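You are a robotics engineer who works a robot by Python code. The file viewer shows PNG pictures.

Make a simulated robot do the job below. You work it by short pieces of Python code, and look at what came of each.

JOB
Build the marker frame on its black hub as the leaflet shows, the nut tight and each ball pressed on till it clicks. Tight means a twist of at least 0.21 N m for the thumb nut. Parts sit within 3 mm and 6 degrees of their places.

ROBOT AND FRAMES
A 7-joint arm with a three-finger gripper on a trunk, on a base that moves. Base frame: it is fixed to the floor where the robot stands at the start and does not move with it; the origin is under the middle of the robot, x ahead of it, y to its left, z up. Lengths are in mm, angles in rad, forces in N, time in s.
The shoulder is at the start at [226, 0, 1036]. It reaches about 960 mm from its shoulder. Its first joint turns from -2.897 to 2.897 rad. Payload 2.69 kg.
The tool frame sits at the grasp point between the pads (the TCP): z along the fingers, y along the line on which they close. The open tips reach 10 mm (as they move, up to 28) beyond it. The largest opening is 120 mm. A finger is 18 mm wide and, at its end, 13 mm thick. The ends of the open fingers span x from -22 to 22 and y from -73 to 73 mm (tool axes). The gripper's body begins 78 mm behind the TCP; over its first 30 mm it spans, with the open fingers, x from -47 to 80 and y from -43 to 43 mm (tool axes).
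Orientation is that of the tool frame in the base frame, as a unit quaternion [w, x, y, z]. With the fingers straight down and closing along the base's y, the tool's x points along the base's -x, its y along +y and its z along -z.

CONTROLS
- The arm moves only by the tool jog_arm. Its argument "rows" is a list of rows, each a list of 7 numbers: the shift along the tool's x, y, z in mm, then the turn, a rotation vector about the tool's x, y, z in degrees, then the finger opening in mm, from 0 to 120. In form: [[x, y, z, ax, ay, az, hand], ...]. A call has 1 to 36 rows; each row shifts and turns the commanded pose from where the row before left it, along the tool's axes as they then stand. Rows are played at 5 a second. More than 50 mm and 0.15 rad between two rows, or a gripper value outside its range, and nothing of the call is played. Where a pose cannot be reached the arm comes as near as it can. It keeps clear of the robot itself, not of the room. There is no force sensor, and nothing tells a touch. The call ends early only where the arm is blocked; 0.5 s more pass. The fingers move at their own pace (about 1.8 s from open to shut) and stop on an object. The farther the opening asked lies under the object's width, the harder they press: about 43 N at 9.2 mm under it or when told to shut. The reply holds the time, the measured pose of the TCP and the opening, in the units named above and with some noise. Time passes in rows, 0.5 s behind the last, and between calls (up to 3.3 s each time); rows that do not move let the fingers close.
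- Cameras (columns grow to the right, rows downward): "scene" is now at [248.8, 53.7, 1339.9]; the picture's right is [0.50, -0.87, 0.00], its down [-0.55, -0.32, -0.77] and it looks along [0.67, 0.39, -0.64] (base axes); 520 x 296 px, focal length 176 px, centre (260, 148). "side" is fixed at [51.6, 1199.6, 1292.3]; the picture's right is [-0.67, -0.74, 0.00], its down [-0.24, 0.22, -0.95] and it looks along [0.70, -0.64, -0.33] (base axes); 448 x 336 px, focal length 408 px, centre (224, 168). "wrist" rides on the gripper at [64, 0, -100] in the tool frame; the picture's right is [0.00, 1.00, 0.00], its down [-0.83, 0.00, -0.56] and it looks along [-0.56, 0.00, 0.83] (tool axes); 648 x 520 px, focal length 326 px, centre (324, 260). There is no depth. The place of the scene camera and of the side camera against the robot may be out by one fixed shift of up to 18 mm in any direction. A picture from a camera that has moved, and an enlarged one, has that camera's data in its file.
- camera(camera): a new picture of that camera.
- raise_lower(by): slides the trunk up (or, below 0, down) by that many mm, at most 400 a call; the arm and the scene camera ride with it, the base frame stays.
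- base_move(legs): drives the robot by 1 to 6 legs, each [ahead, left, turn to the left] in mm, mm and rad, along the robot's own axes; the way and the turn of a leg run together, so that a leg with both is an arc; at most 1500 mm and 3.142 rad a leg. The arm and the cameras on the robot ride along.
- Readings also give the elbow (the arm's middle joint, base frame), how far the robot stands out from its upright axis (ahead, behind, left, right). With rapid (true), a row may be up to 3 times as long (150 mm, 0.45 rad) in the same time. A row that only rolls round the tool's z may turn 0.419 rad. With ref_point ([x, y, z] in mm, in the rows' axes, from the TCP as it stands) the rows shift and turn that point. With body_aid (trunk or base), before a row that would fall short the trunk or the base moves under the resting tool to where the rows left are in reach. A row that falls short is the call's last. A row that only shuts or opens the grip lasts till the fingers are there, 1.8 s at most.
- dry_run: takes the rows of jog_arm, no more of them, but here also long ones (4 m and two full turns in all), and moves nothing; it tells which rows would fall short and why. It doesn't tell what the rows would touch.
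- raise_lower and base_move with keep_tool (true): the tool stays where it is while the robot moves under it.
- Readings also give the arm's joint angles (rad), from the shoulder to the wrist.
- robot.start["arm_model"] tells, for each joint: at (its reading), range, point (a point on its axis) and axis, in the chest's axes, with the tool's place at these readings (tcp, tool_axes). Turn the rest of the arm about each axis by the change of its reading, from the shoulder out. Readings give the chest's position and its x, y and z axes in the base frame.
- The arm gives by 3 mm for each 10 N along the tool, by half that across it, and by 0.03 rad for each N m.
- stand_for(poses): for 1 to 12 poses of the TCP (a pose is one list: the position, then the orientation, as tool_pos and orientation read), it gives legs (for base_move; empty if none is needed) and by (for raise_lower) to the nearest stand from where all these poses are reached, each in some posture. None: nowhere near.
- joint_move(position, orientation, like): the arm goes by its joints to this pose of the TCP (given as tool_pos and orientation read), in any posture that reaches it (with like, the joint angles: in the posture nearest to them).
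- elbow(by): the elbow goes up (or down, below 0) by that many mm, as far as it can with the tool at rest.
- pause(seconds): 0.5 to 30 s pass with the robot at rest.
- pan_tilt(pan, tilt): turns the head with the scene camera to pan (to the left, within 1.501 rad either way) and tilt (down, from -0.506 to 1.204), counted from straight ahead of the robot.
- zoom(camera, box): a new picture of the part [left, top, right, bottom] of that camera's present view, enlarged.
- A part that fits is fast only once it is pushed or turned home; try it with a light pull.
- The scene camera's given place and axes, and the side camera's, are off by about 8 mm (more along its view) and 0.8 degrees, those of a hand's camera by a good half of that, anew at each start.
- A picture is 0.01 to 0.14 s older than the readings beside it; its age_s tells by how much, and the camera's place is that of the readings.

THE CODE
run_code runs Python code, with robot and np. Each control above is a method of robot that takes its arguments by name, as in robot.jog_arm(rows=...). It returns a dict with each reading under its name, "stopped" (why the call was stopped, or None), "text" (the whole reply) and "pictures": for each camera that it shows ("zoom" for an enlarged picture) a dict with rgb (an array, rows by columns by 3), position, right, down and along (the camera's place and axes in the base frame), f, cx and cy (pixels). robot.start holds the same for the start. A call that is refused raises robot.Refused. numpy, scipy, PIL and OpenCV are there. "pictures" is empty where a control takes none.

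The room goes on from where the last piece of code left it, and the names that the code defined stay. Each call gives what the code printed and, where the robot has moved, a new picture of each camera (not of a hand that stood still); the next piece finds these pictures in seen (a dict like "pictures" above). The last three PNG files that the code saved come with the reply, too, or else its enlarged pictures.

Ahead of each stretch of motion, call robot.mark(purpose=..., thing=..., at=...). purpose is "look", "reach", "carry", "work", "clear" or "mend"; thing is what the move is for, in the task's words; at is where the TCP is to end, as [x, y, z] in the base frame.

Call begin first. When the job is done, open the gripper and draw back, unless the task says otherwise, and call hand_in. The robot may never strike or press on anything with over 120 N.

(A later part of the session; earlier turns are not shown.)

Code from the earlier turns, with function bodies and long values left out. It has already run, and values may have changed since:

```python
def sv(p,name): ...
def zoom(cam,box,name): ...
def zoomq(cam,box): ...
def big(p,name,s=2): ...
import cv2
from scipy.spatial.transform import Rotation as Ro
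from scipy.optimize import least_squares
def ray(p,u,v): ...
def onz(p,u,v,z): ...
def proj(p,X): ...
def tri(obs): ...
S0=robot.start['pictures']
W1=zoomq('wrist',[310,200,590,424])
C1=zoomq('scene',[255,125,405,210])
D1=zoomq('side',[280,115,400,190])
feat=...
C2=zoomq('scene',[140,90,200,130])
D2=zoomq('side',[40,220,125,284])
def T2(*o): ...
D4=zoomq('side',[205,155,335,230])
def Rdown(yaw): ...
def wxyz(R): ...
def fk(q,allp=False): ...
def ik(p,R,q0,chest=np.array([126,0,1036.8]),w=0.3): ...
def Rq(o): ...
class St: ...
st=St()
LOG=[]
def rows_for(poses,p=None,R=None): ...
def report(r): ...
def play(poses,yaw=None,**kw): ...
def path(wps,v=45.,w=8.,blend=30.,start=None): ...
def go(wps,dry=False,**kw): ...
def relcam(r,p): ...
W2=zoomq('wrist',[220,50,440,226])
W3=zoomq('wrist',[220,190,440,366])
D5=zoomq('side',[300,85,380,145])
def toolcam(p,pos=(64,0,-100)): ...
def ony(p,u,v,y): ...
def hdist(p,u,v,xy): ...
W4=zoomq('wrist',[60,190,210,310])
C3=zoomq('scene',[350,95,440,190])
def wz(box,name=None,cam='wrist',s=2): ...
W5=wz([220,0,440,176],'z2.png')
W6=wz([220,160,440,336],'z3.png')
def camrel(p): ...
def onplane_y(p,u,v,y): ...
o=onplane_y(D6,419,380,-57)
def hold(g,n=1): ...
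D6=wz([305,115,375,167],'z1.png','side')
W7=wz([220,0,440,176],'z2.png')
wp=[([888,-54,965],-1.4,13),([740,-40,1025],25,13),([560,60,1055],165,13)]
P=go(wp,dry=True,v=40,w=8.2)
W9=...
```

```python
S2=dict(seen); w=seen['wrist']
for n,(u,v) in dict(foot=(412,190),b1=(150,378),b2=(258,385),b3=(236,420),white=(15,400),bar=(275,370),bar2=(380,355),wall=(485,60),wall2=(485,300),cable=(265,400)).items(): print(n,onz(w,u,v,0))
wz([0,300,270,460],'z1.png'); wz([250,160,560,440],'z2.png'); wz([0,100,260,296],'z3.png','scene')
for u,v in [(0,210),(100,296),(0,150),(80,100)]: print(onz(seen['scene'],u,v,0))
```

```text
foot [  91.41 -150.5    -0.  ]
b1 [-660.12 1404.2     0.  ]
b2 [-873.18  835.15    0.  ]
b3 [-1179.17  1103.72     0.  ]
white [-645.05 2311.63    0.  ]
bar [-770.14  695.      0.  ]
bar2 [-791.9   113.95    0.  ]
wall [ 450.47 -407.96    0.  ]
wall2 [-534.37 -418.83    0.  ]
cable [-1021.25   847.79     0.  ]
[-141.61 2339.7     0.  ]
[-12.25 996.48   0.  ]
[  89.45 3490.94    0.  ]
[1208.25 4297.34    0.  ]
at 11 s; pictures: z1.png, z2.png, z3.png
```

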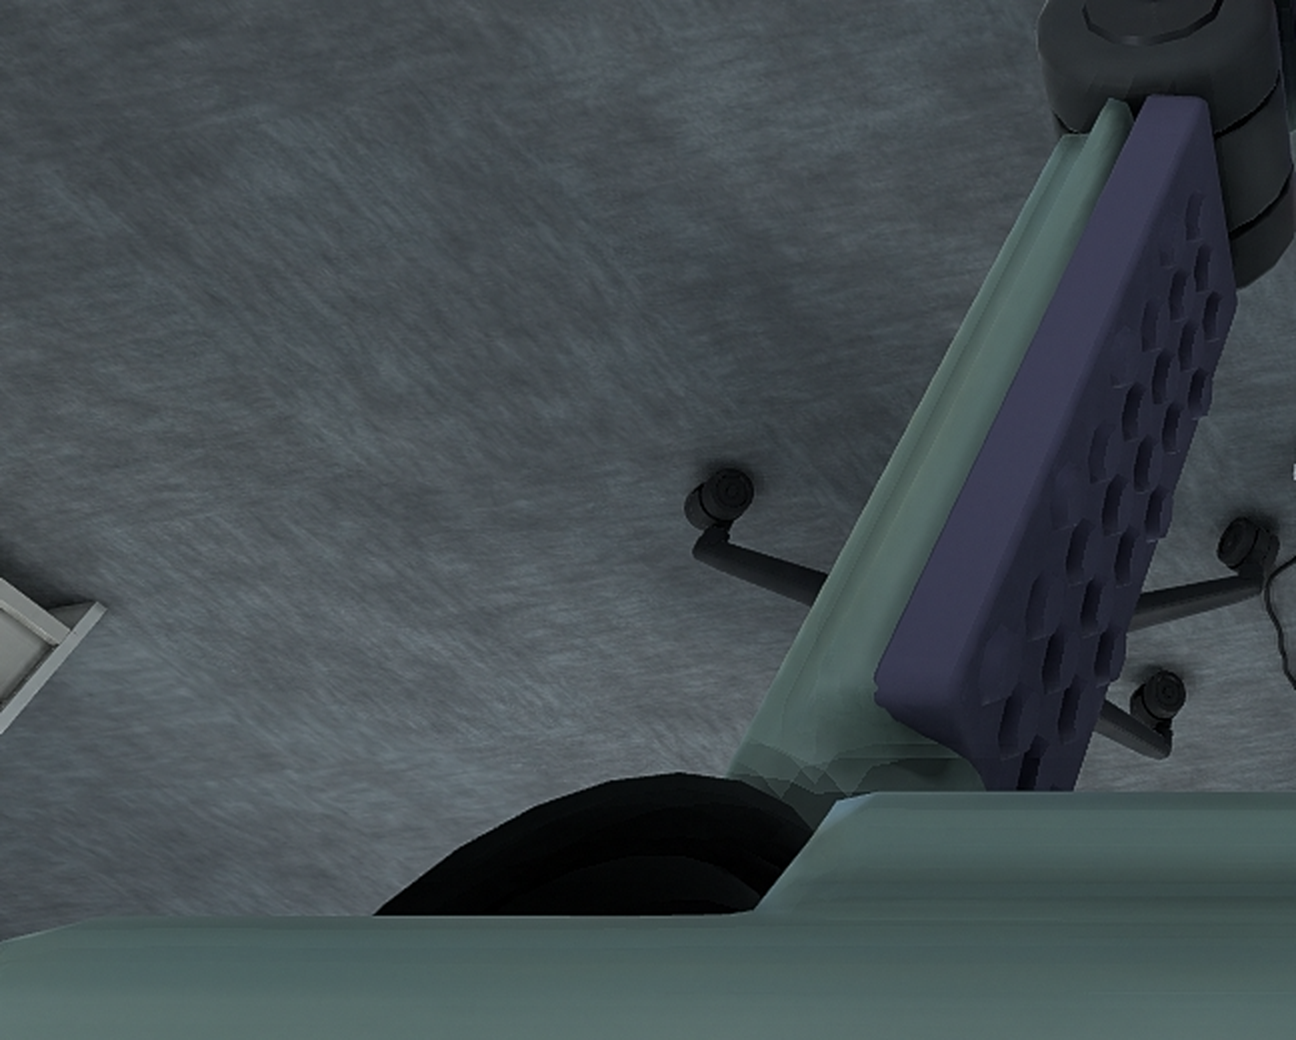

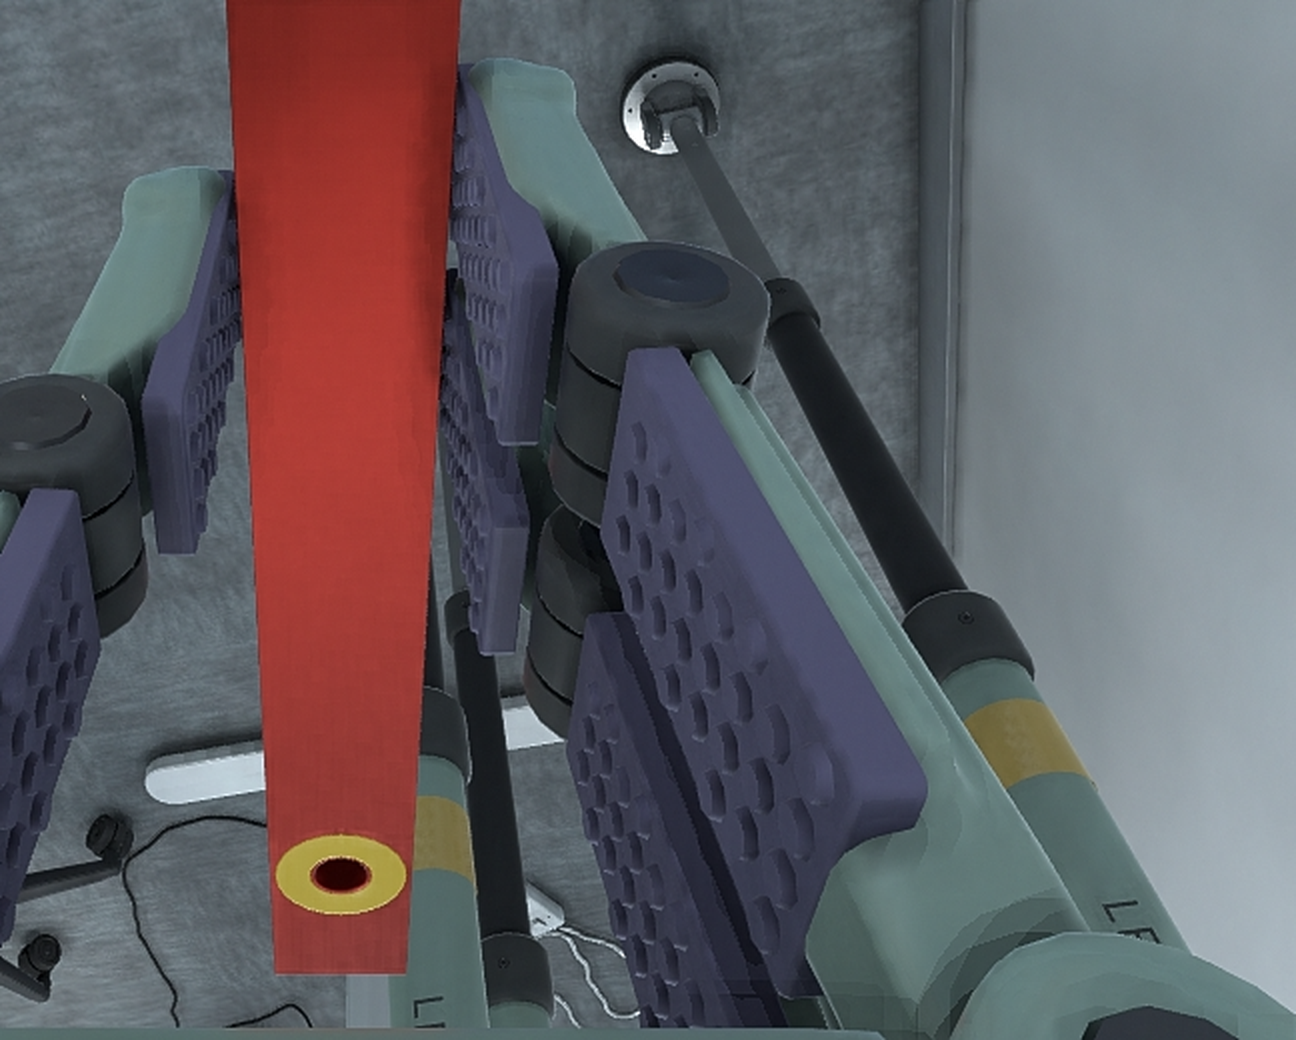

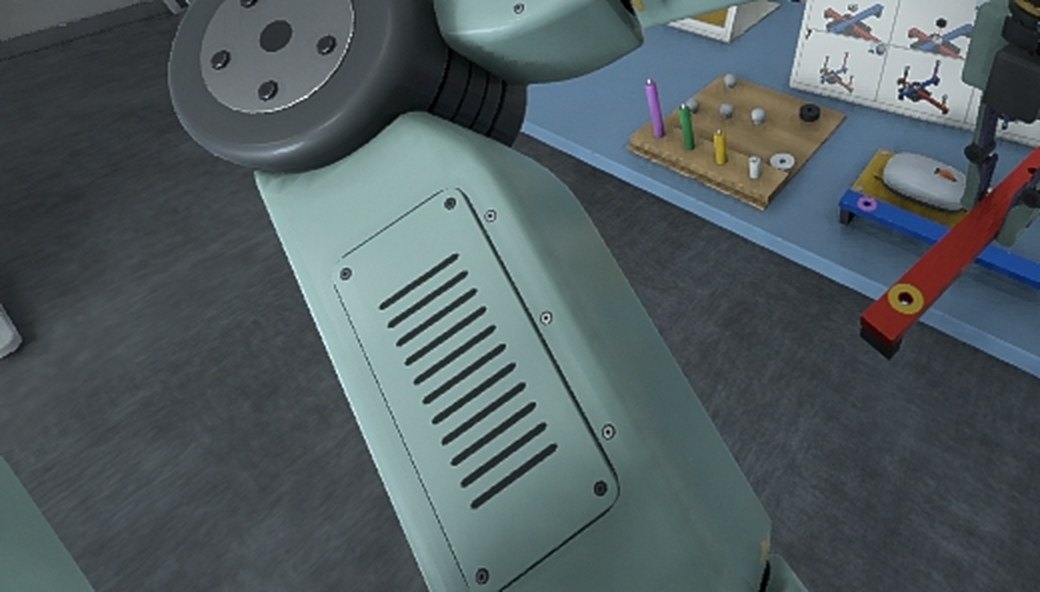

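```python
Dt1=wz([255,160,330,216],'z1.png','side'); Dt2=wz([212,160,287,216],'z2.png','side'); Dh=wz([42,222,124,283],None,'side')
W10=wz([30,0,300,216]); C4=wz([205,120,290,170],None,'scene'); C5=wz([270,140,365,210],None,'scene'); D7=wz([350,90,448,163],None,'side'); D8=wz([318,140,393,196],None,'side')
robot.mark(purpose='carry',thing='red bar',at=[730,760,1055])
r=robot.base_move(legs=[[170,700,0]])
print(r['text'])
```

```text
time: 17.2
tool_pos: [737.0, 739.6, 1054.4]
orientation: [-0.003, 0.991, -0.136, -0.001]
finger_gap: 24.1
joint angles: [-1.34, 1.929, 1.023, 2.086, 0.974, 1.829, -0.663]
elbow: [511.8, 998.4, 1182.8]
trunk travel left (down, up): [-614.0, -1.0]
robot x, y, heading: [177.5, 686.7, -0.013]
stands out: [647.0, 306.0, 388.0, 306.0]
chest position: [303.1, 684.6, 1036.9]
chest axes: [[0.9999, -0.0109, -0.0002], [0.0109, 0.9999, 0.0001], [0.0002, -0.0001, 1.0]]
head pan, tilt: [0.524, 0.691]
at 17 s; pictures: scene, wrist, side, z1.png, z2.png
```

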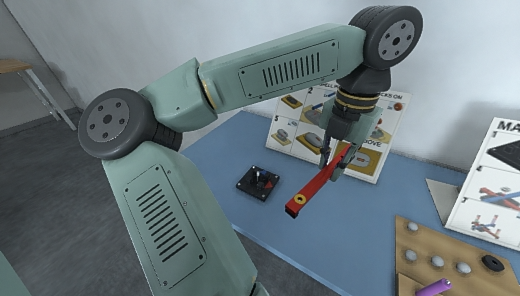

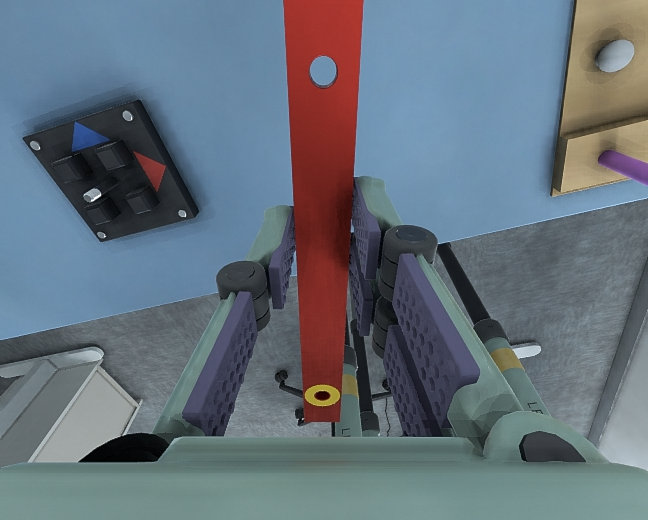

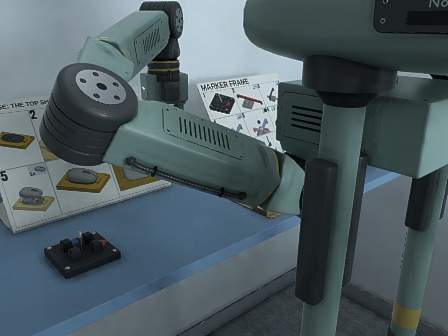

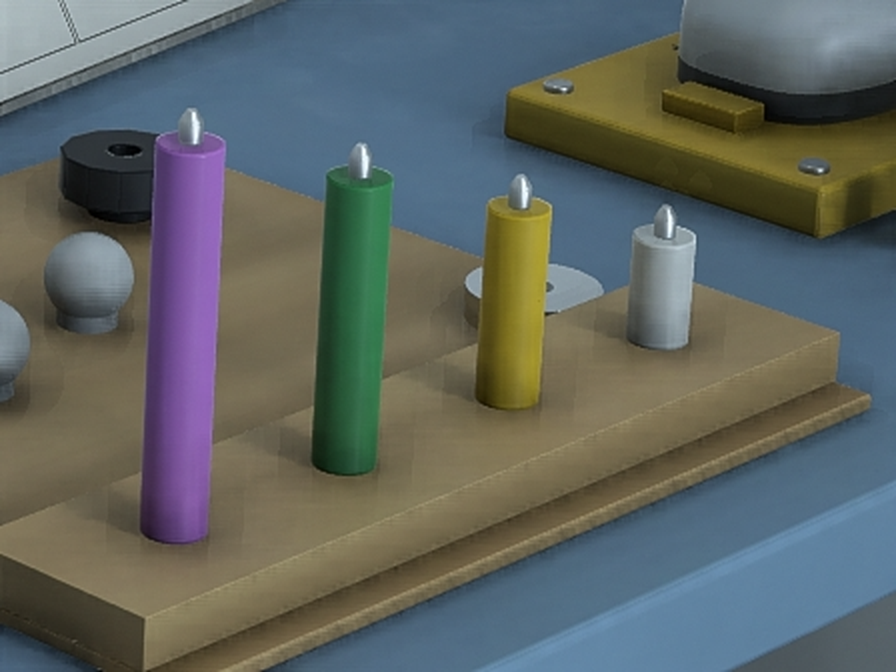

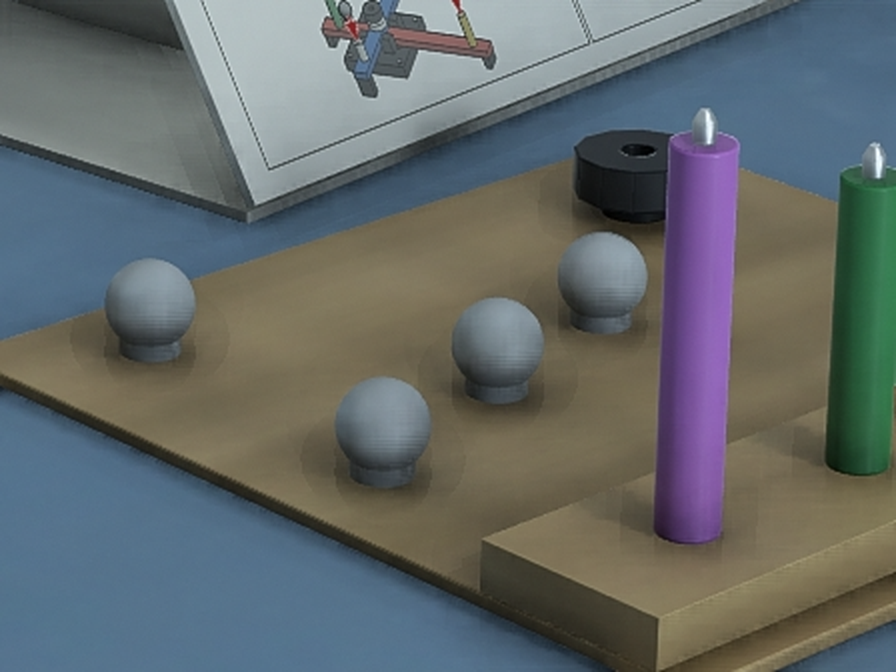

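```python
st.p=np.array([737.4,740.0,1055.]); st.yaw=164.4; st.R=Rdown(st.yaw); st.last=r
S3=dict(seen)
Wa=wz([15,90,215,250],'z1.png'); Ca=wz([215,158,302,207],'z2.png','scene'); Dh2=wz([42,222,124,283],'z3.png','side'); camrel(Wa)
Wb=wz([500,20,648,200]); Cb=wz([385,200,520,296],None,'scene')
print(Ca['position'],Ca['right'].tolist(),Ca['along'].tolist())
```

```text
cam vs cmd [ 63.25   1.55 -98.8 ] [0.0016, 1.0, 0.0047] [-0.5594, -0.0029, 0.8289]
[ 426.   737.5 1340.6] [0.491, -0.8712, -0.0002] [0.671, 0.3784, -0.6376]
at 17 s; pictures: z1.png, z2.png, z3.png
```

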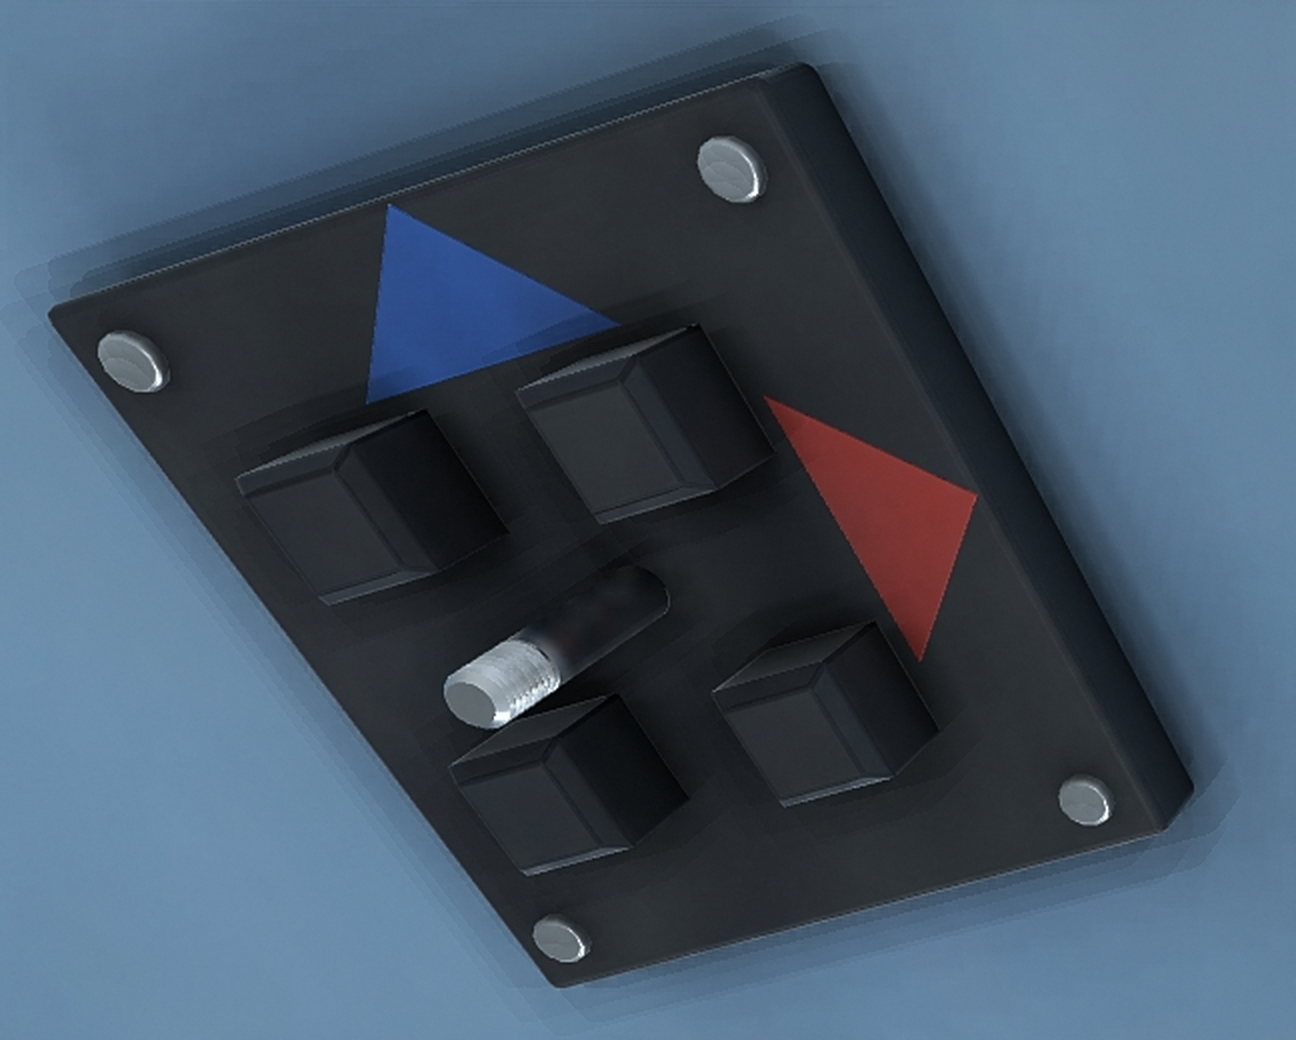

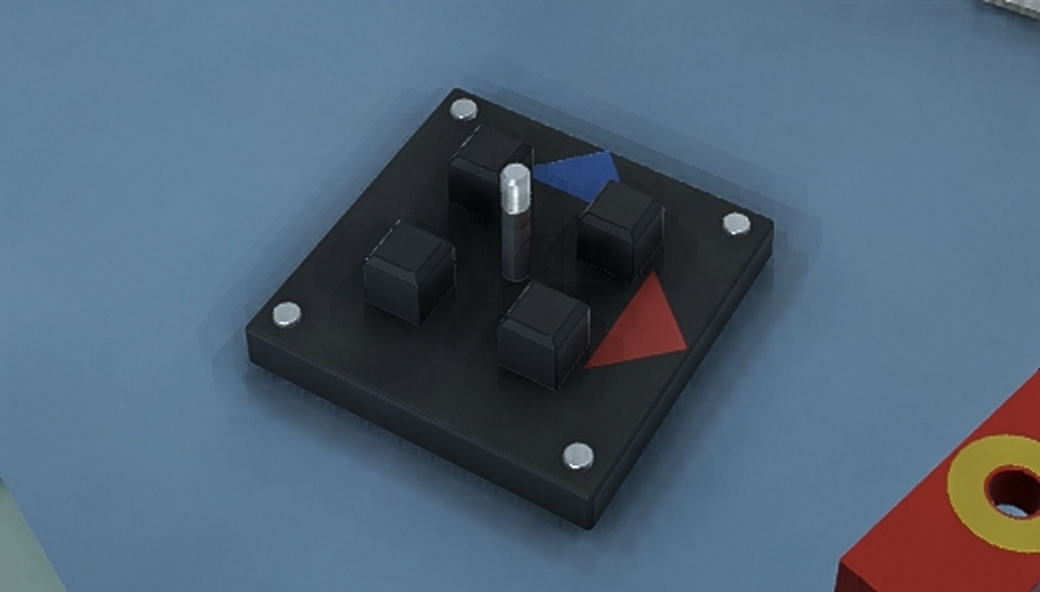

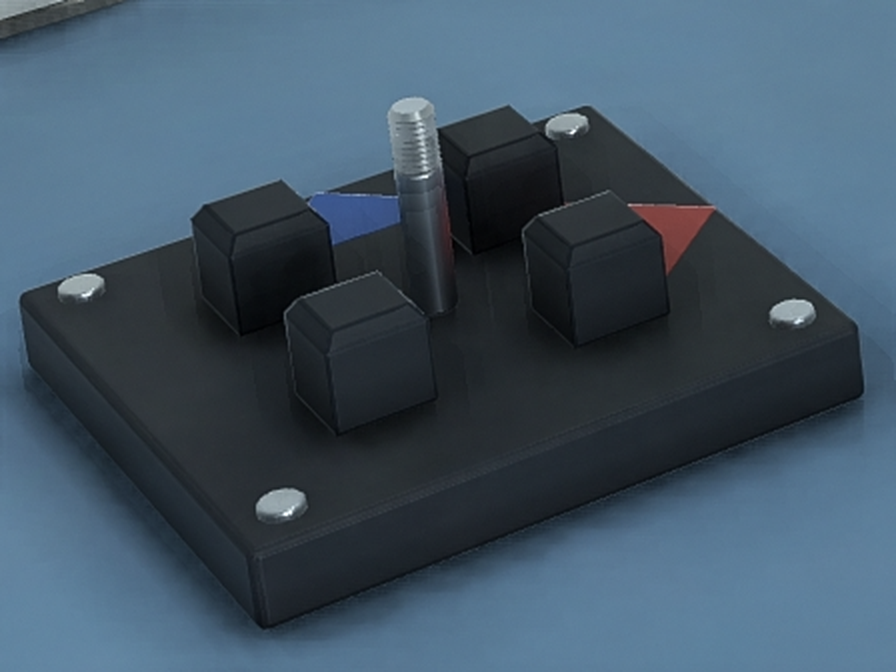

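```python
A0=np.array([-0.5558,0,0.8313]); A0/=np.linalg.norm(A0)
M0=np.stack([[0,1.,0],np.cross(A0,[0,1.,0]),A0],1); C0=np.array([64,0,-100.])
def Mof(p): 
    M=np.stack([p['right'],p['down'],p['along']],1); U,_,V=np.linalg.svd(M); return U@V
PAR={};PRI={}
def par(n,v,s=None):
    PAR[n]=np.atleast_1d(np.array(v,float))
    if s is not None: PRI[n]=(PAR[n].copy(),np.broadcast_to(np.array(s,float),PAR[n].shape).copy())
par('wrist',np.zeros(6),[3,3,3,.35,.35,.35]); par('scene',np.zeros(6),[9,9,10,.6,.6,.6]); par('side',np.zeros(6),[9,9,10,.6,.6,.6])
STOP={}
def rv(w): return cv2.Rodrigues(np.radians(np.asarray(w,float)))[0]
def addstop(name,pic,r=None,cmd=True,wc=1.0):
    Rw=Ro.from_matrix(Mof(pic)@M0.T); pw=pic['position']-Rw.apply(C0)
    ps=[pw];Rs=[Rw];ws=[1.]
    if r is not None: ps.append(np.array(r['tool_pos']));Rs.append(Rq(r['orientation']));ws.append(.7)
    if cmd is True: cmd=(st.p.copy(),st.R)
    if cmd: ps.append(cmd[0]);Rs.append(cmd[1]);ws.append(wc)
    ws=np.array(ws); p=ws@np.array(ps)/ws.sum(); R=Ro.concatenate(Rs).mean(weights=ws)
    STOP[name]=(p,R.as_matrix(),cmd); par('stop_'+name,np.zeros(6),[.6,.6,.6,.12,.12,.12])
def toolpose(name,P=None):
    P=P or PAR; p,R,_=STOP[name]; d=P['stop_'+name]; return p+d[:3],rv(d[3:])@R
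def campose(pic,P=None):
    P=P or PAR; k=pic['kind']; d=P[k]
    if k=='wrist':
        p,R=toolpose(pic['stop'],P); return p+R@(C0+d[:3]),R@M0@rv(d[3:])
    M=pic['M']; c=pic['position']+M@d[:3]; M=M@rv(d[3:])
    if k=='scene':
        e=P['stand_'+pic['stop']]; c=c+e[:3]; M=rv(e[3:])@M
    return c,M
def tag(pic,kind,stop=None):
    pic['kind']=kind;pic['stop']=stop;pic['M']=Mof(pic)
    if kind=='scene' and 'stand_'+stop not in PAR: par('stand_'+stop,np.zeros(6),[.7,.7,.7,.08,.08,.08])
    return pic
def cal(pic):
    c,M=campose(pic); q=dict(pic); q.update(position=c,right=M[:,0],down=M[:,1],along=M[:,2]); return q
OBS=[]
def ob(pic,fn,u,v,s=1.5,sc=2):
    if isinstance(fn,str): nm=fn; fn=PTS[nm]
    else: nm='?'
    OBS.append((pic,fn,u/sc,v/sc,s/sc,nm))
PTS={}
def hubpt(f):
    def g(P):
        h=P['hub']; return h[:3]+rv([0,0,h[3]])@np.array(f(P['hd']))
    return g
par('hub',[766,928,862,0]); par('hd',[46,1.5,40,53,31,18])
for n,sx,sy in (('s++',1,1),('s+-',1,-1),('s-+',-1,1),('s--',-1,-1)): PTS[n]=hubpt(lambda d,sx=sx,sy=sy:[sx*d[0],sy*d[0],d[1]])
PTS['stud']=hubpt(lambda d:[0,0,d[2]]); PTS['btip']=hubpt(lambda d:[d[3],0,0]); PTS['rtip']=hubpt(lambda d:[0,-d[3],0])
PTS['b+']=hubpt(lambda d:[d[4],d[5],0]);PTS['b-']=hubpt(lambda d:[d[4],-d[5],0]); PTS['r+']=hubpt(lambda d:[d[5],-d[4],0]); PTS['r-']=hubpt(lambda d:[-d[5],-d[4],0])
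def free(n,v): par(n,v); PTS[n]=lambda P,n=n:P[n]
def level(n,v,zn,z0=None):
    if zn not in PAR: par(zn,z0)
    par(n,v); PTS[n]=lambda P,n=n,zn=zn:np.r_[P[n],P[zn]]
def inhand(stop,n): return lambda P:(lambda p,R:p+R@P[n])(*toolpose(stop,P))
def solve(show=(),verbose=False,keys=None):
    keys=keys or list(PAR); sz=[len(PAR[k]) for k in keys]; off=np.r_[0,np.cumsum(sz)]
    def unp(x):
        P=dict(PAR); P.update({k:x[off[i]:off[i+1]] for i,k in enumerate(keys)}); return P
    def f(x):
        P=unp(x); out=[]; cc={}
        for pic,fn,u,v,s,nm in OBS:
            key=(pic['kind'],pic['stop'])
            if key not in cc: cc[key]=campose(pic,P)
            c,M=cc[key]; X=M.T@(fn(P)-c)
            out+= [(pic['cx']+pic['f']*X[0]/X[2]-u)/s,(pic['cy']+pic['f']*X[1]/X[2]-v)/s]
        return np.r_[out,np.concatenate([(P[k]-PRI[k][0])/PRI[k][1] for k in PRI])]
    s=least_squares(f,np.concatenate([PAR[k] for k in keys]),loss='soft_l1',f_scale=2.5,x_scale='jac',max_nfev=40)
    PAR.update(unp(s.x)); sd=np.sqrt(np.diag(np.linalg.pinv(s.jac.T@s.jac))); SD={k:sd[off[i]:off[i+1]] for i,k in enumerate(keys)}
    res=f(s.x)[:2*len(OBS)].reshape(-1,2); print('rms',np.sqrt((res**2).mean()),'n',len(OBS))
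    for o,e in zip(OBS,res):
        if verbose or np.abs(e).max()>2.5: print('  res',o[0]['kind'],o[0]['stop'],o[5],e)
    for k in show: print(k,PAR[k],'+-',SD.get(k))
addstop('0',S0['wrist'],robot.start,None)
addstop('1',W2,None,LOG[0][:2]); addstop('2',W5,LOG[1][2],LOG[1][:2]); addstop('3',W7,LOG[2][2],LOG[2][:2]); addstop('4',W9,LOG[3][2],LOG[3][:2]); addstop('5',Wa,r,None)
for p,s in ((W1,'0'),(S0['wrist'],'0'),(W2,'1'),(W3,'1'),(W4,'1'),(W5,'2'),(W7,'3'),(W9,'4'),(W10,'4'),(S2['wrist'],'4'),(Wa,'5'),(Wb,'5'),(S3['wrist'],'5')): tag(p,'wrist',s)
for p in (C1,C2,C3,C4,C5): tag(p,'scene','A')
for p in (Ca,Cb): tag(p,'scene','B')
for p in (D1,D2,D4,D5,D6,D7,D8,Dt1,Dt2,Dh,Dh2): tag(p,'side')
for n,uv in {'s++':(129,361),'s+-':(728,170),'s-+':(558,940),'s--':(1082,802),'stud':(470,703),'btip':(389,204),'rtip':(978,495),'b+':(366,404),'r+':(764,395),'r-':(920,662)}.items(): ob(Wa,n,*uv,s=2)
for n,uv in {'s++':(463,108),'s+-':(736,222),'s-+':(286,312),'s--':(578,454),'stud':(515,173),'btip':(610,151),'rtip':(687,349),'r+':(654,270),'r-':(584,368)}.items(): ob(Ca,n,*uv)
for n,uv in {'s++':(81,285),'s+-':(567,123),'s-+':(281,501),'s--':(792,310),'stud':(411,105),'btip':(317,193),'rtip':(716,207)}.items(): ob(Dh2,n,*uv)
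for n,uv in {'s-+':(336,325),'s--':(497,387),'stud':(490,212),'rtip':(619,346),'r-':(538,352)}.items(): ob(C2,n,*uv,s=2.5)
for n,v in dict(green=(748,-54),rmid=(830,-54),yellow=(1005,-58),farL=(1035,-70),farR=(1035,-47)).items(): level(n,v,'zred',872)
for n,v in dict(white=(660,-11),bmid=(660,61),purple=(660,185)).items(): level(n,v,'zblue',882)
level('scr1',(690,69),'zscr',862); level('scr2',(770,69),'zscr')
for k,o in feat.items():
    for p,u,v in o: ob(p,k,u,v)
ob(W2,'rmid',640,209);ob(W3,'yellow',601,720.5);ob(W3,'farL',521,861);ob(W3,'farR',673,864);ob(W1,'farL',80,977);ob(W1,'farR',139,978)
ob(W5,'rmid',636,428);ob(W7,'rmid',608.5,425);ob(D6,'rmid',419,380);ob(D6,'green',653,438); ob(C3,'yellow',391,284);ob(C3,'rmid',359,437);ob(C3,'green',341,521)
for n,v in dict(c1=(940,-240),c2=(940,-150),c3=(1010,-240)).items(): level(n,v,'zcard',850)
ob(W4,'c1',165,240,3);ob(W4,'c2',1142,272,4);ob(W4,'c3',422,872,3);ob(C3,'c1',737,487,2);ob(C3,'c2',556,429,2);ob(C3,'c3',728,413,2)
ob(S0['wrist'],'c1',200+278/12,340+268/12,.4,1);ob(S0['wrist'],'c2',200+912/12,340+286/12,.4,1);ob(S0['wrist'],'c3',200+340/12,340+588/12,.4,1)
ob(D5,'c1',502,571,3);ob(D5,'c2',351,611,3)
solve(['wrist','scene','side','hub','hd','zred','zblue','zcard'])
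big(W10,'z1.png');big(C5,'z2.png');big(D7,'z3.png')
```

```text
rms 0.32920286893346684 n 75
wrist [ 3.05  0.04 -2.71  0.2  -0.01 -0.03] +- [1.34 0.95 3.06 0.13 0.12 0.14]
scene [-6.04 19.52  1.77  0.58 -0.46 -0.39] +- [1.59 3.13 2.39 0.17 0.14 0.11]
side [ 5.36 13.11 -0.2  -0.32 -0.42 -0.31] +- [2.7  3.62 3.52 0.11 0.13 0.1 ]
hub [750.39 938.94 865.4   -0.39] +- [1.41 1.35 3.44 0.14]
hd [45.92  1.72 40.11 53.91 33.04 19.87] +- [0.21 0.19 0.31 0.27 0.22 0.17]
zred [874.88] +- [3.21]
zblue [884.74] +- [3.19]
zcard [853.28] +- [3.29]
at 17 s; pictures: z1.png, z2.png, z3.png
```

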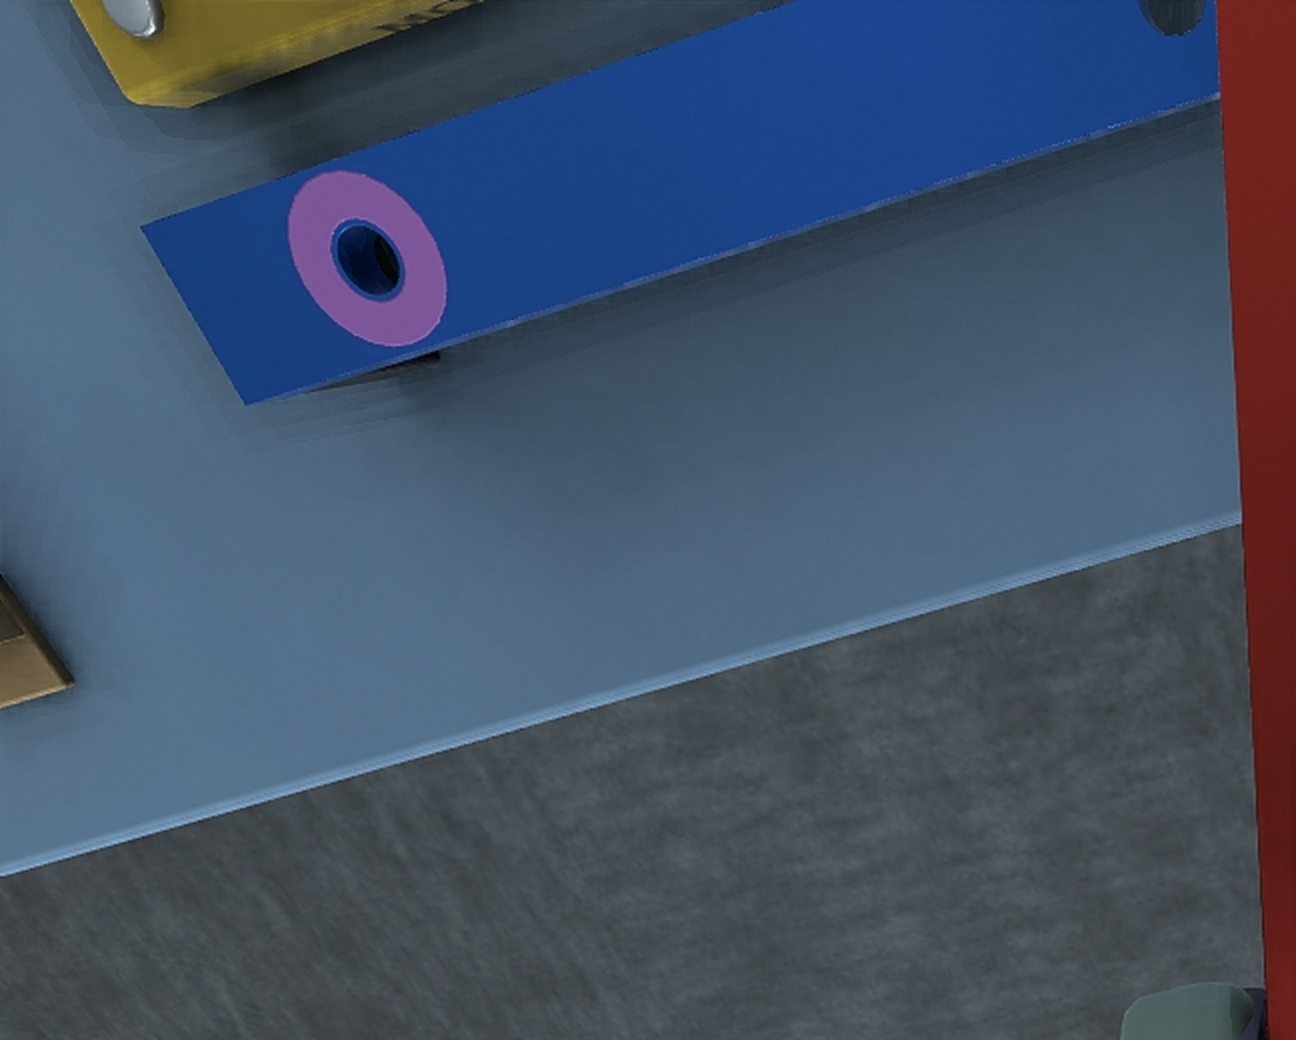

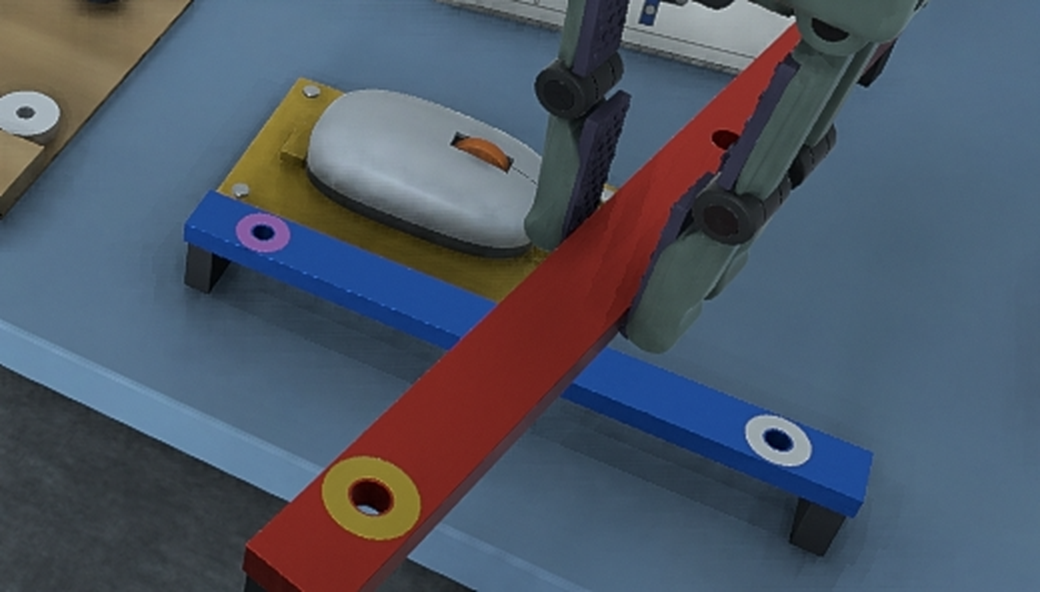

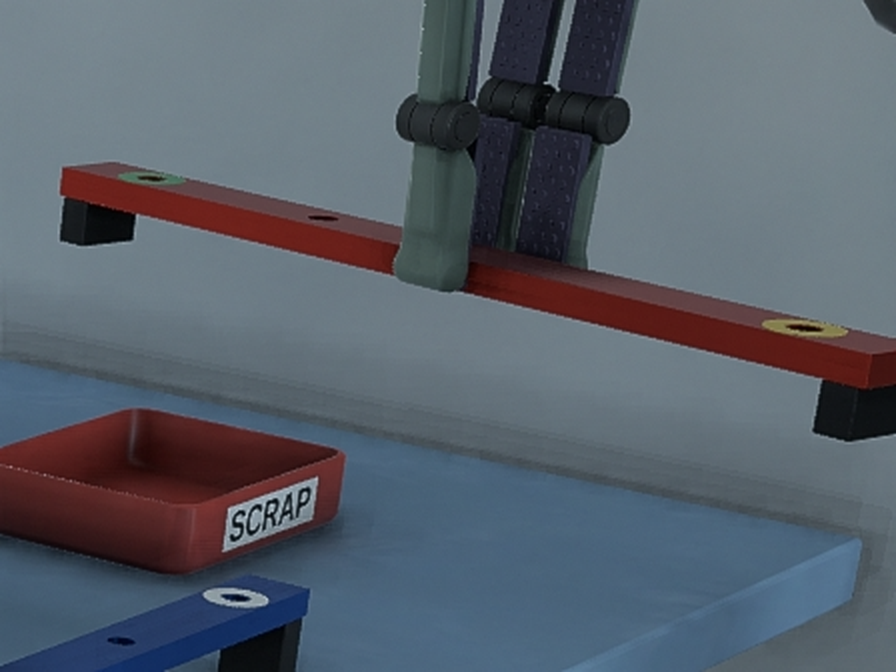

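```python
def carried(n,s0,s1):
    def g(P):
        p0,R0=toolpose(s0,P);p1,R1=toolpose(s1,P); return p1+R1@R0.T@(PTS[n](P)-p0)
    return g
ob(W10,'purple',368,260);ob(C5,'purple',263,232);ob(C5,'white',778,440);ob(D7,'white',236,597);ob(D7,'bmid',121,641)
ob(C5,carried('yellow','3','4'),371,497);ob(D7,carried('green','3','4'),151,178);ob(D7,carried('rmid','3','4'),323,218);ob(D7,carried('yellow','3','4'),804,328)
ob(Ca,carried('yellow','3','5'),1015,491,4)
solve(['wrist','scene','side','hub','hd','zred','zblue','zcard','green','rmid','yellow','white','bmid','purple'])
p3,R3=toolpose('3')
for n in('green','rmid','yellow'): print(n,R3.T@(PTS[n](PAR)-p3))
for s in STOP:
    if STOP[s][2]: p,R=toolpose(s); print(s,p-STOP[s][2][0],(Ro.from_matrix(R)*STOP[s][2][1].inv()).as_rotvec(degrees=True))
```

```text
rms 0.3354755211372148 n 85
wrist [ 3.44  0.19 -2.74  0.2  -0.   -0.05] +- [0.59 0.61 3.06 0.12 0.11 0.12]
scene [-5.91 20.36  2.07  0.65 -0.45 -0.39] +- [1.26 2.8  2.3  0.13 0.11 0.1 ]
side [ 5.2  12.92 -0.55 -0.32 -0.4  -0.32] +- [2.4  3.36 2.2  0.08 0.11 0.08]
hub [750.71 938.82 865.22  -0.39] +- [1.03 1.04 3.24 0.12]
hd [45.95  1.71 40.13 53.94 33.05 19.89] +- [0.13 0.19 0.27 0.2  0.19 0.16]
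zred [875.33] +- [3.14]
zblue [885.06] +- [3.14]
zcard [853.68] +- [3.22]
green [753.39 -51.25] +- [0.54 0.54]
rmid [828.37 -53.16] +- [0.54 0.51]
yellow [1003.35  -57.62] +- [0.78 0.64]
white [656.33  -6.98] +- [0.51 0.49]
bmid [656.95  68.03] +- [0.51 0.53]
purple [658.   193.26] +- [0.58 0.6 ]
green [134.62   0.1   20.28]
rmid [59.62 -0.1  20.12]
yellow [-115.42   -0.58   19.72]
1 [-1.95  0.25 -0.06] [-0.13  0.16 -0.05]
2 [-0.27 -0.49 -0.5 ] [-0.01  0.12  0.06]
3 [ 0.02 -0.41 -0.19] [-0.02  0.13  0.09]
4 [-0.22 -0.06 -0.49] [0.21 0.07 0.09]
at 17 s; pictures: none, as the robot has not moved
```

```python
wp=[([750.4,870,1000],262,13),([750.4,879.2,975],269.8,13),([750.4,879.2,942],269.8,13)]
P=go(wp,dry=True,v=30,w=8)
robot.mark(purpose='carry',thing='red bar',at=[750.4,879.2,942])
r=go(wp,v=30,w=8)
Wc=wz([190,0,460,216],'z1.png'); Wd=wz([269,28,377,115],'z2.png'); Dd=wz([42,200,142,275],'z3.png','side'); camrel(Wc)
```

```text
16 every row is in reach
t 20.6 stop None tcp [750.3, 879.6, 943.7] err [-0.1  0.4  1.7] rot err [ 0.16  0.16 -0.12] gap 24.1 q [-1.639, 1.927, 1.374, 2.087, 1.168, 1.562, -2.058] elbow [420.3, 1022.5, 1168.6]
cam vs cmd [  63.59   -2.72 -101.2 ] [0.0018, 1.0, 0.0044] [-0.5544, -0.0028, 0.8323]
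at 21 s; pictures: scene, wrist, side, z1.png, z2.png, z3.png
```

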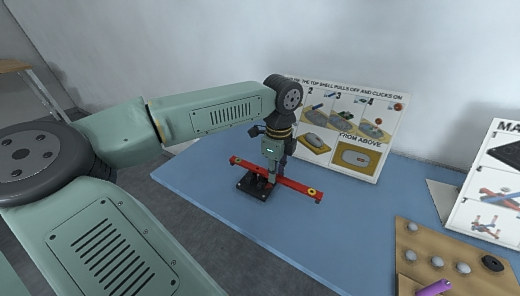

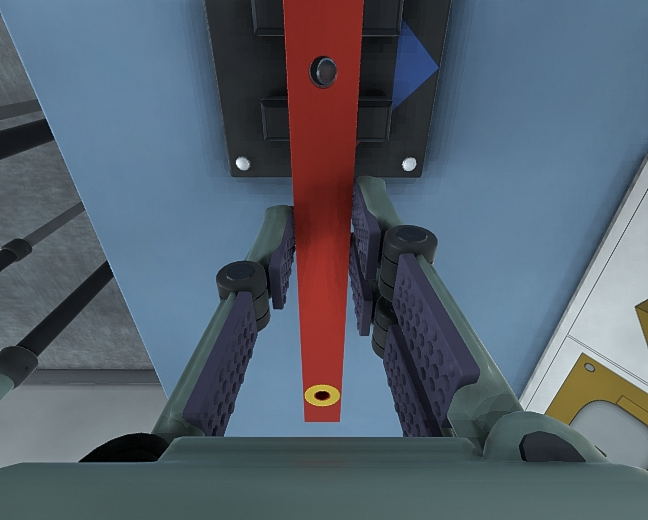

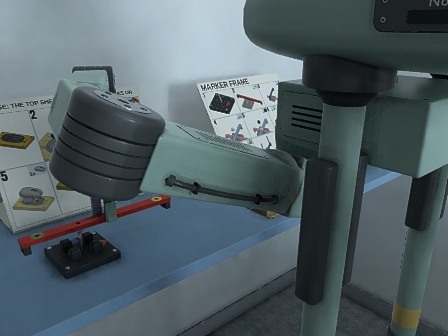

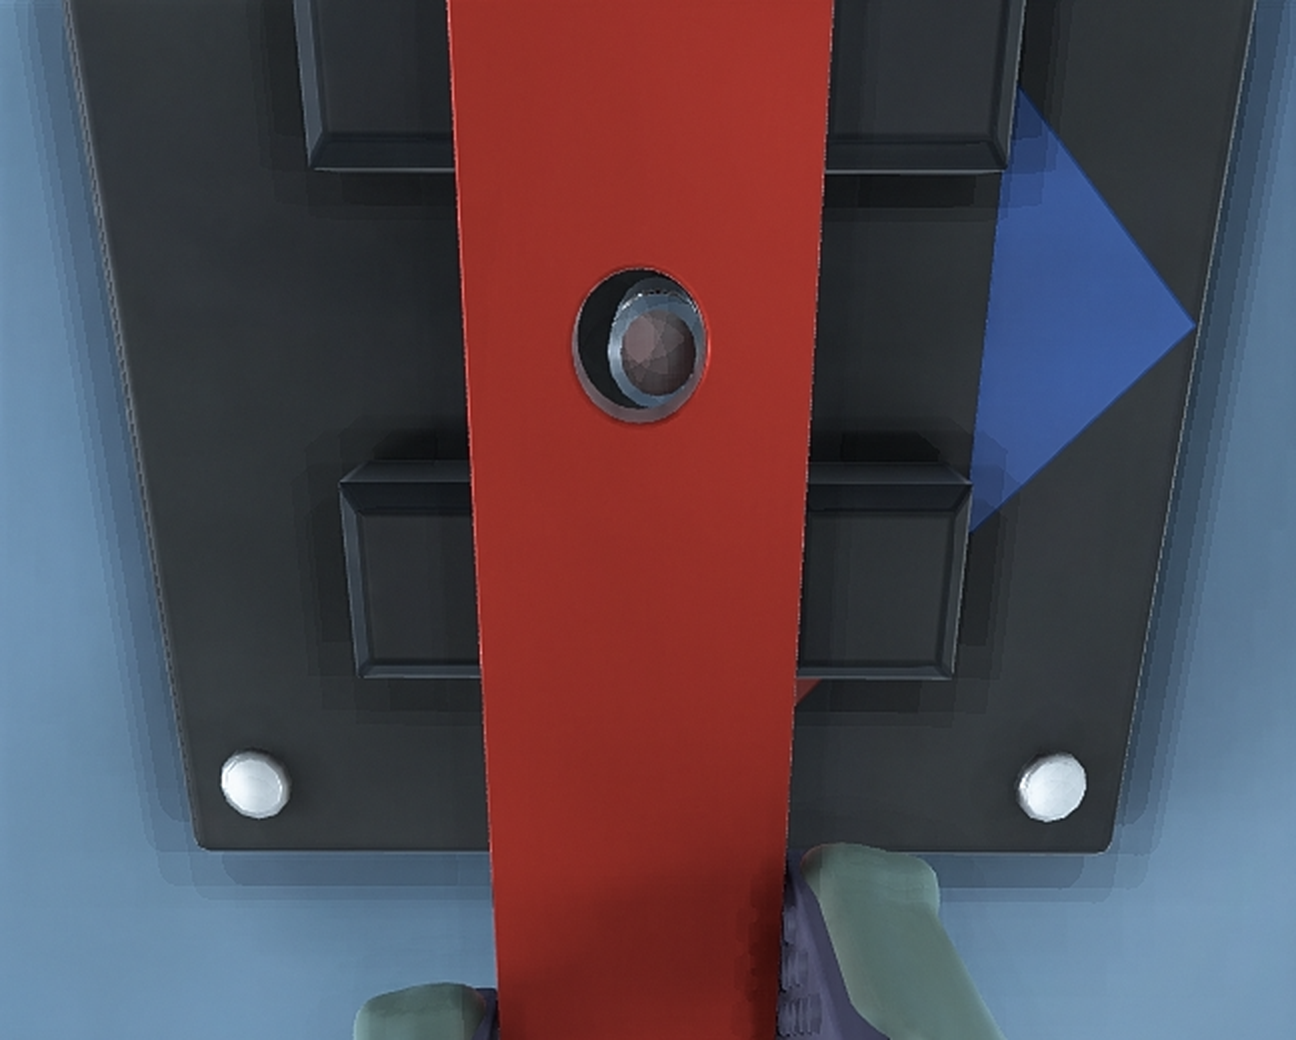

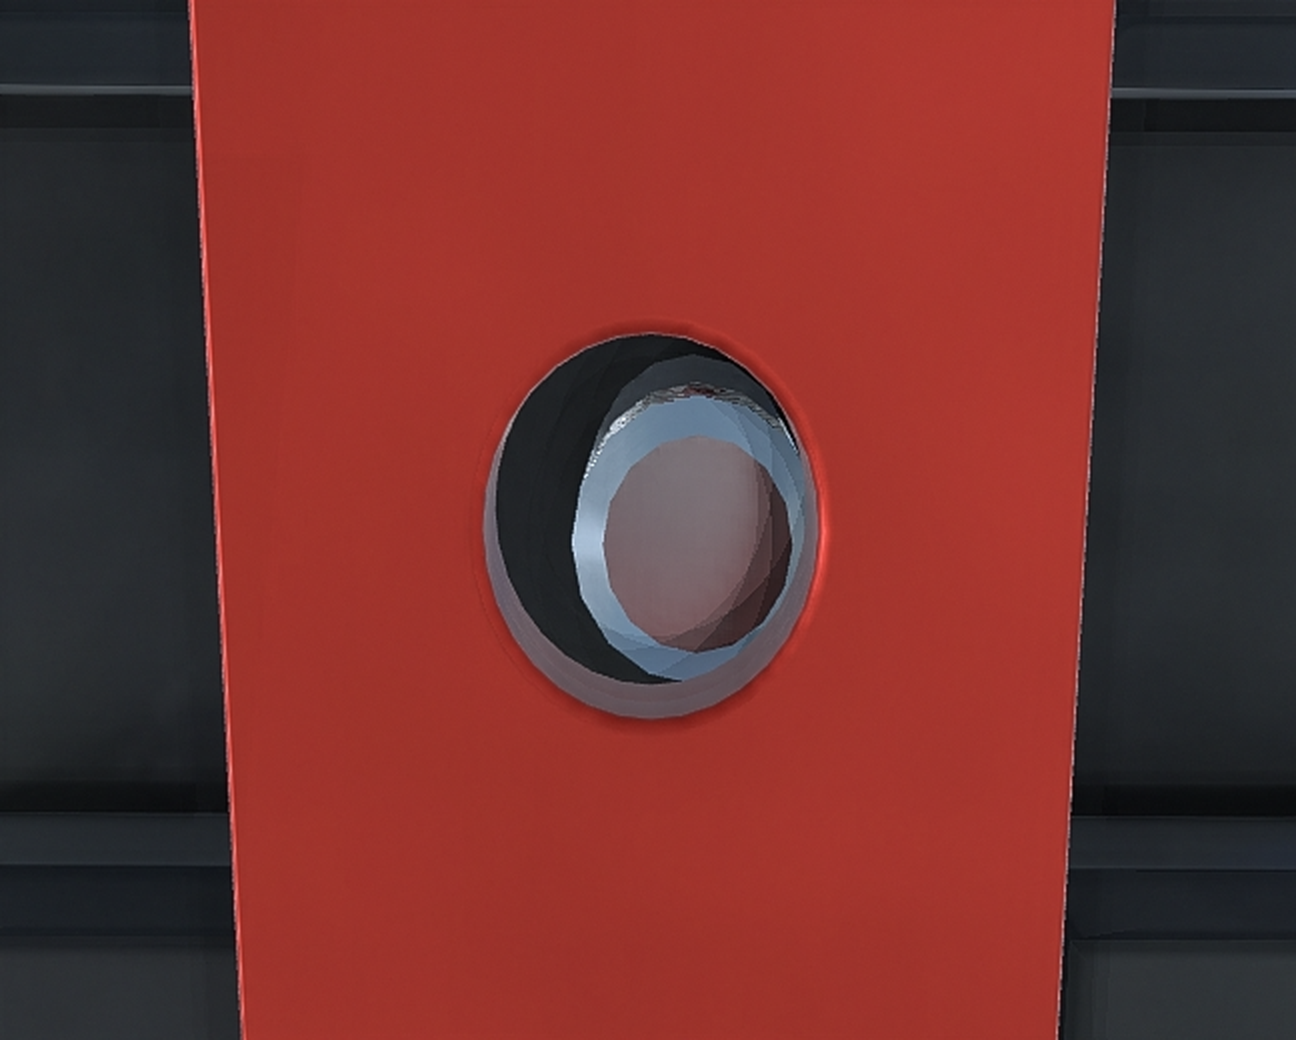

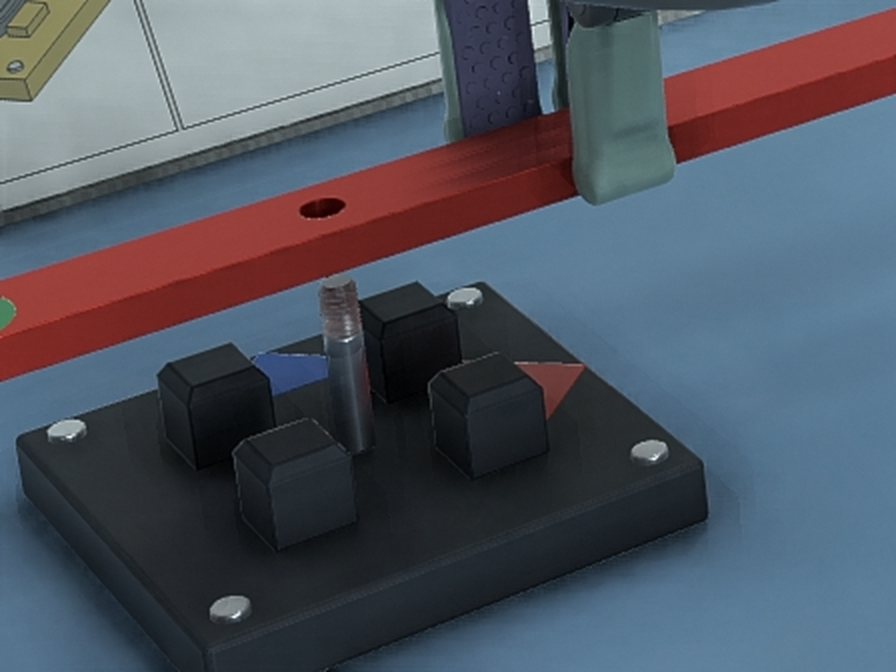

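```python
addstop('6',Wc,r); tag(Wc,'wrist','6');tag(Wd,'wrist','6');tag(Dd,'side')
for n,uv in {'s+-':(1052,788),'s--':(254,785),'btip':(1196,325),'b+':(1019,87),'b-':(968,535)}.items(): ob(Wc,n,*uv,s=1.5)
ob(Wd,'stud',697,544,2); ob(Wd,carried('rmid','3','6'),651.5,527.5,3); ob(Dd,carried('rmid','3','6'),322,208); ob(Dd,'stud',338,282)
solve(['wrist','hub','hd','zred'])
p6,R6=toolpose('6'); print('tool',p6,p6-st.p,(Ro.from_matrix(R6)*st.R.inv()).as_rotvec(degrees=True))
h=carried('rmid','3','6')(PAR); s=PTS['stud'](PAR); print('hole',h,'stud',s,'diff',s-h)
g=carried('green','3','6')(PAR);y=carried('yellow','3','6')(PAR); print('bar dir',np.degrees(np.arctan2(*(g-y)[1::-1]))-90,g[2]-y[2])
```

```text
rms 0.4801028929894764 n 94
wrist [ 3.64  0.41 -2.85  0.24  0.01 -0.05] +- [0.49 0.48 3.08 0.1  0.09 0.09]
hub [750.95 937.95 864.9   -0.39] +- [0.58 0.57 3.16 0.1 ]
hd [45.91  1.58 39.96 53.88 33.36 19.39] +- [0.11 0.19 0.25 0.16 0.13 0.11]
zred [875.5] +- [3.13]
tool [749.31 879.6  943.3 ] [-1.09  0.4   1.3 ] [0.12 0.18 0.01]
hole [749.59 939.54 923.45] stud [750.95 937.95 904.86] diff [  1.36  -1.59 -18.59]
bar dir -0.3507206123886135 0.009280948703690228
at 21 s; pictures: none, as the robot has not moved
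```

```python
def step(d,n=2,g=None,dyaw=0,ease=False):
    d=np.array(d,float); g=st.g if g is None else g
    f=np.linspace(0,1,n+1)[1:]
    return play([(st.p+d*t,Rdown(st.yaw+dyaw*t),g) for t in f],st.yaw+dyaw)
r=step([1.4,-1.6,-5.5],2)
We=wz([269,28,377,115],'z2.png'); De=wz([42,200,142,275],'z3.png','side'); camrel(We)
```

```text
t 21.6 stop None tcp [751.3, 878.7, 938.9] err [-0.5  1.1  2.4] rot err [ 0.16  0.16 -0.29] gap 24.1 q [-1.632, 1.923, 1.384, 2.093, 1.178, 1.553, -2.065] elbow [421.9, 1022.2, 1166.5]
cam vs cmd [  64.     -1.52 -102.7 ] [0.0005, 1.0, 0.0033] [-0.5528, -0.0025, 0.8333]
at 22 s; pictures: scene, wrist, side, z2.png, z3.png
```

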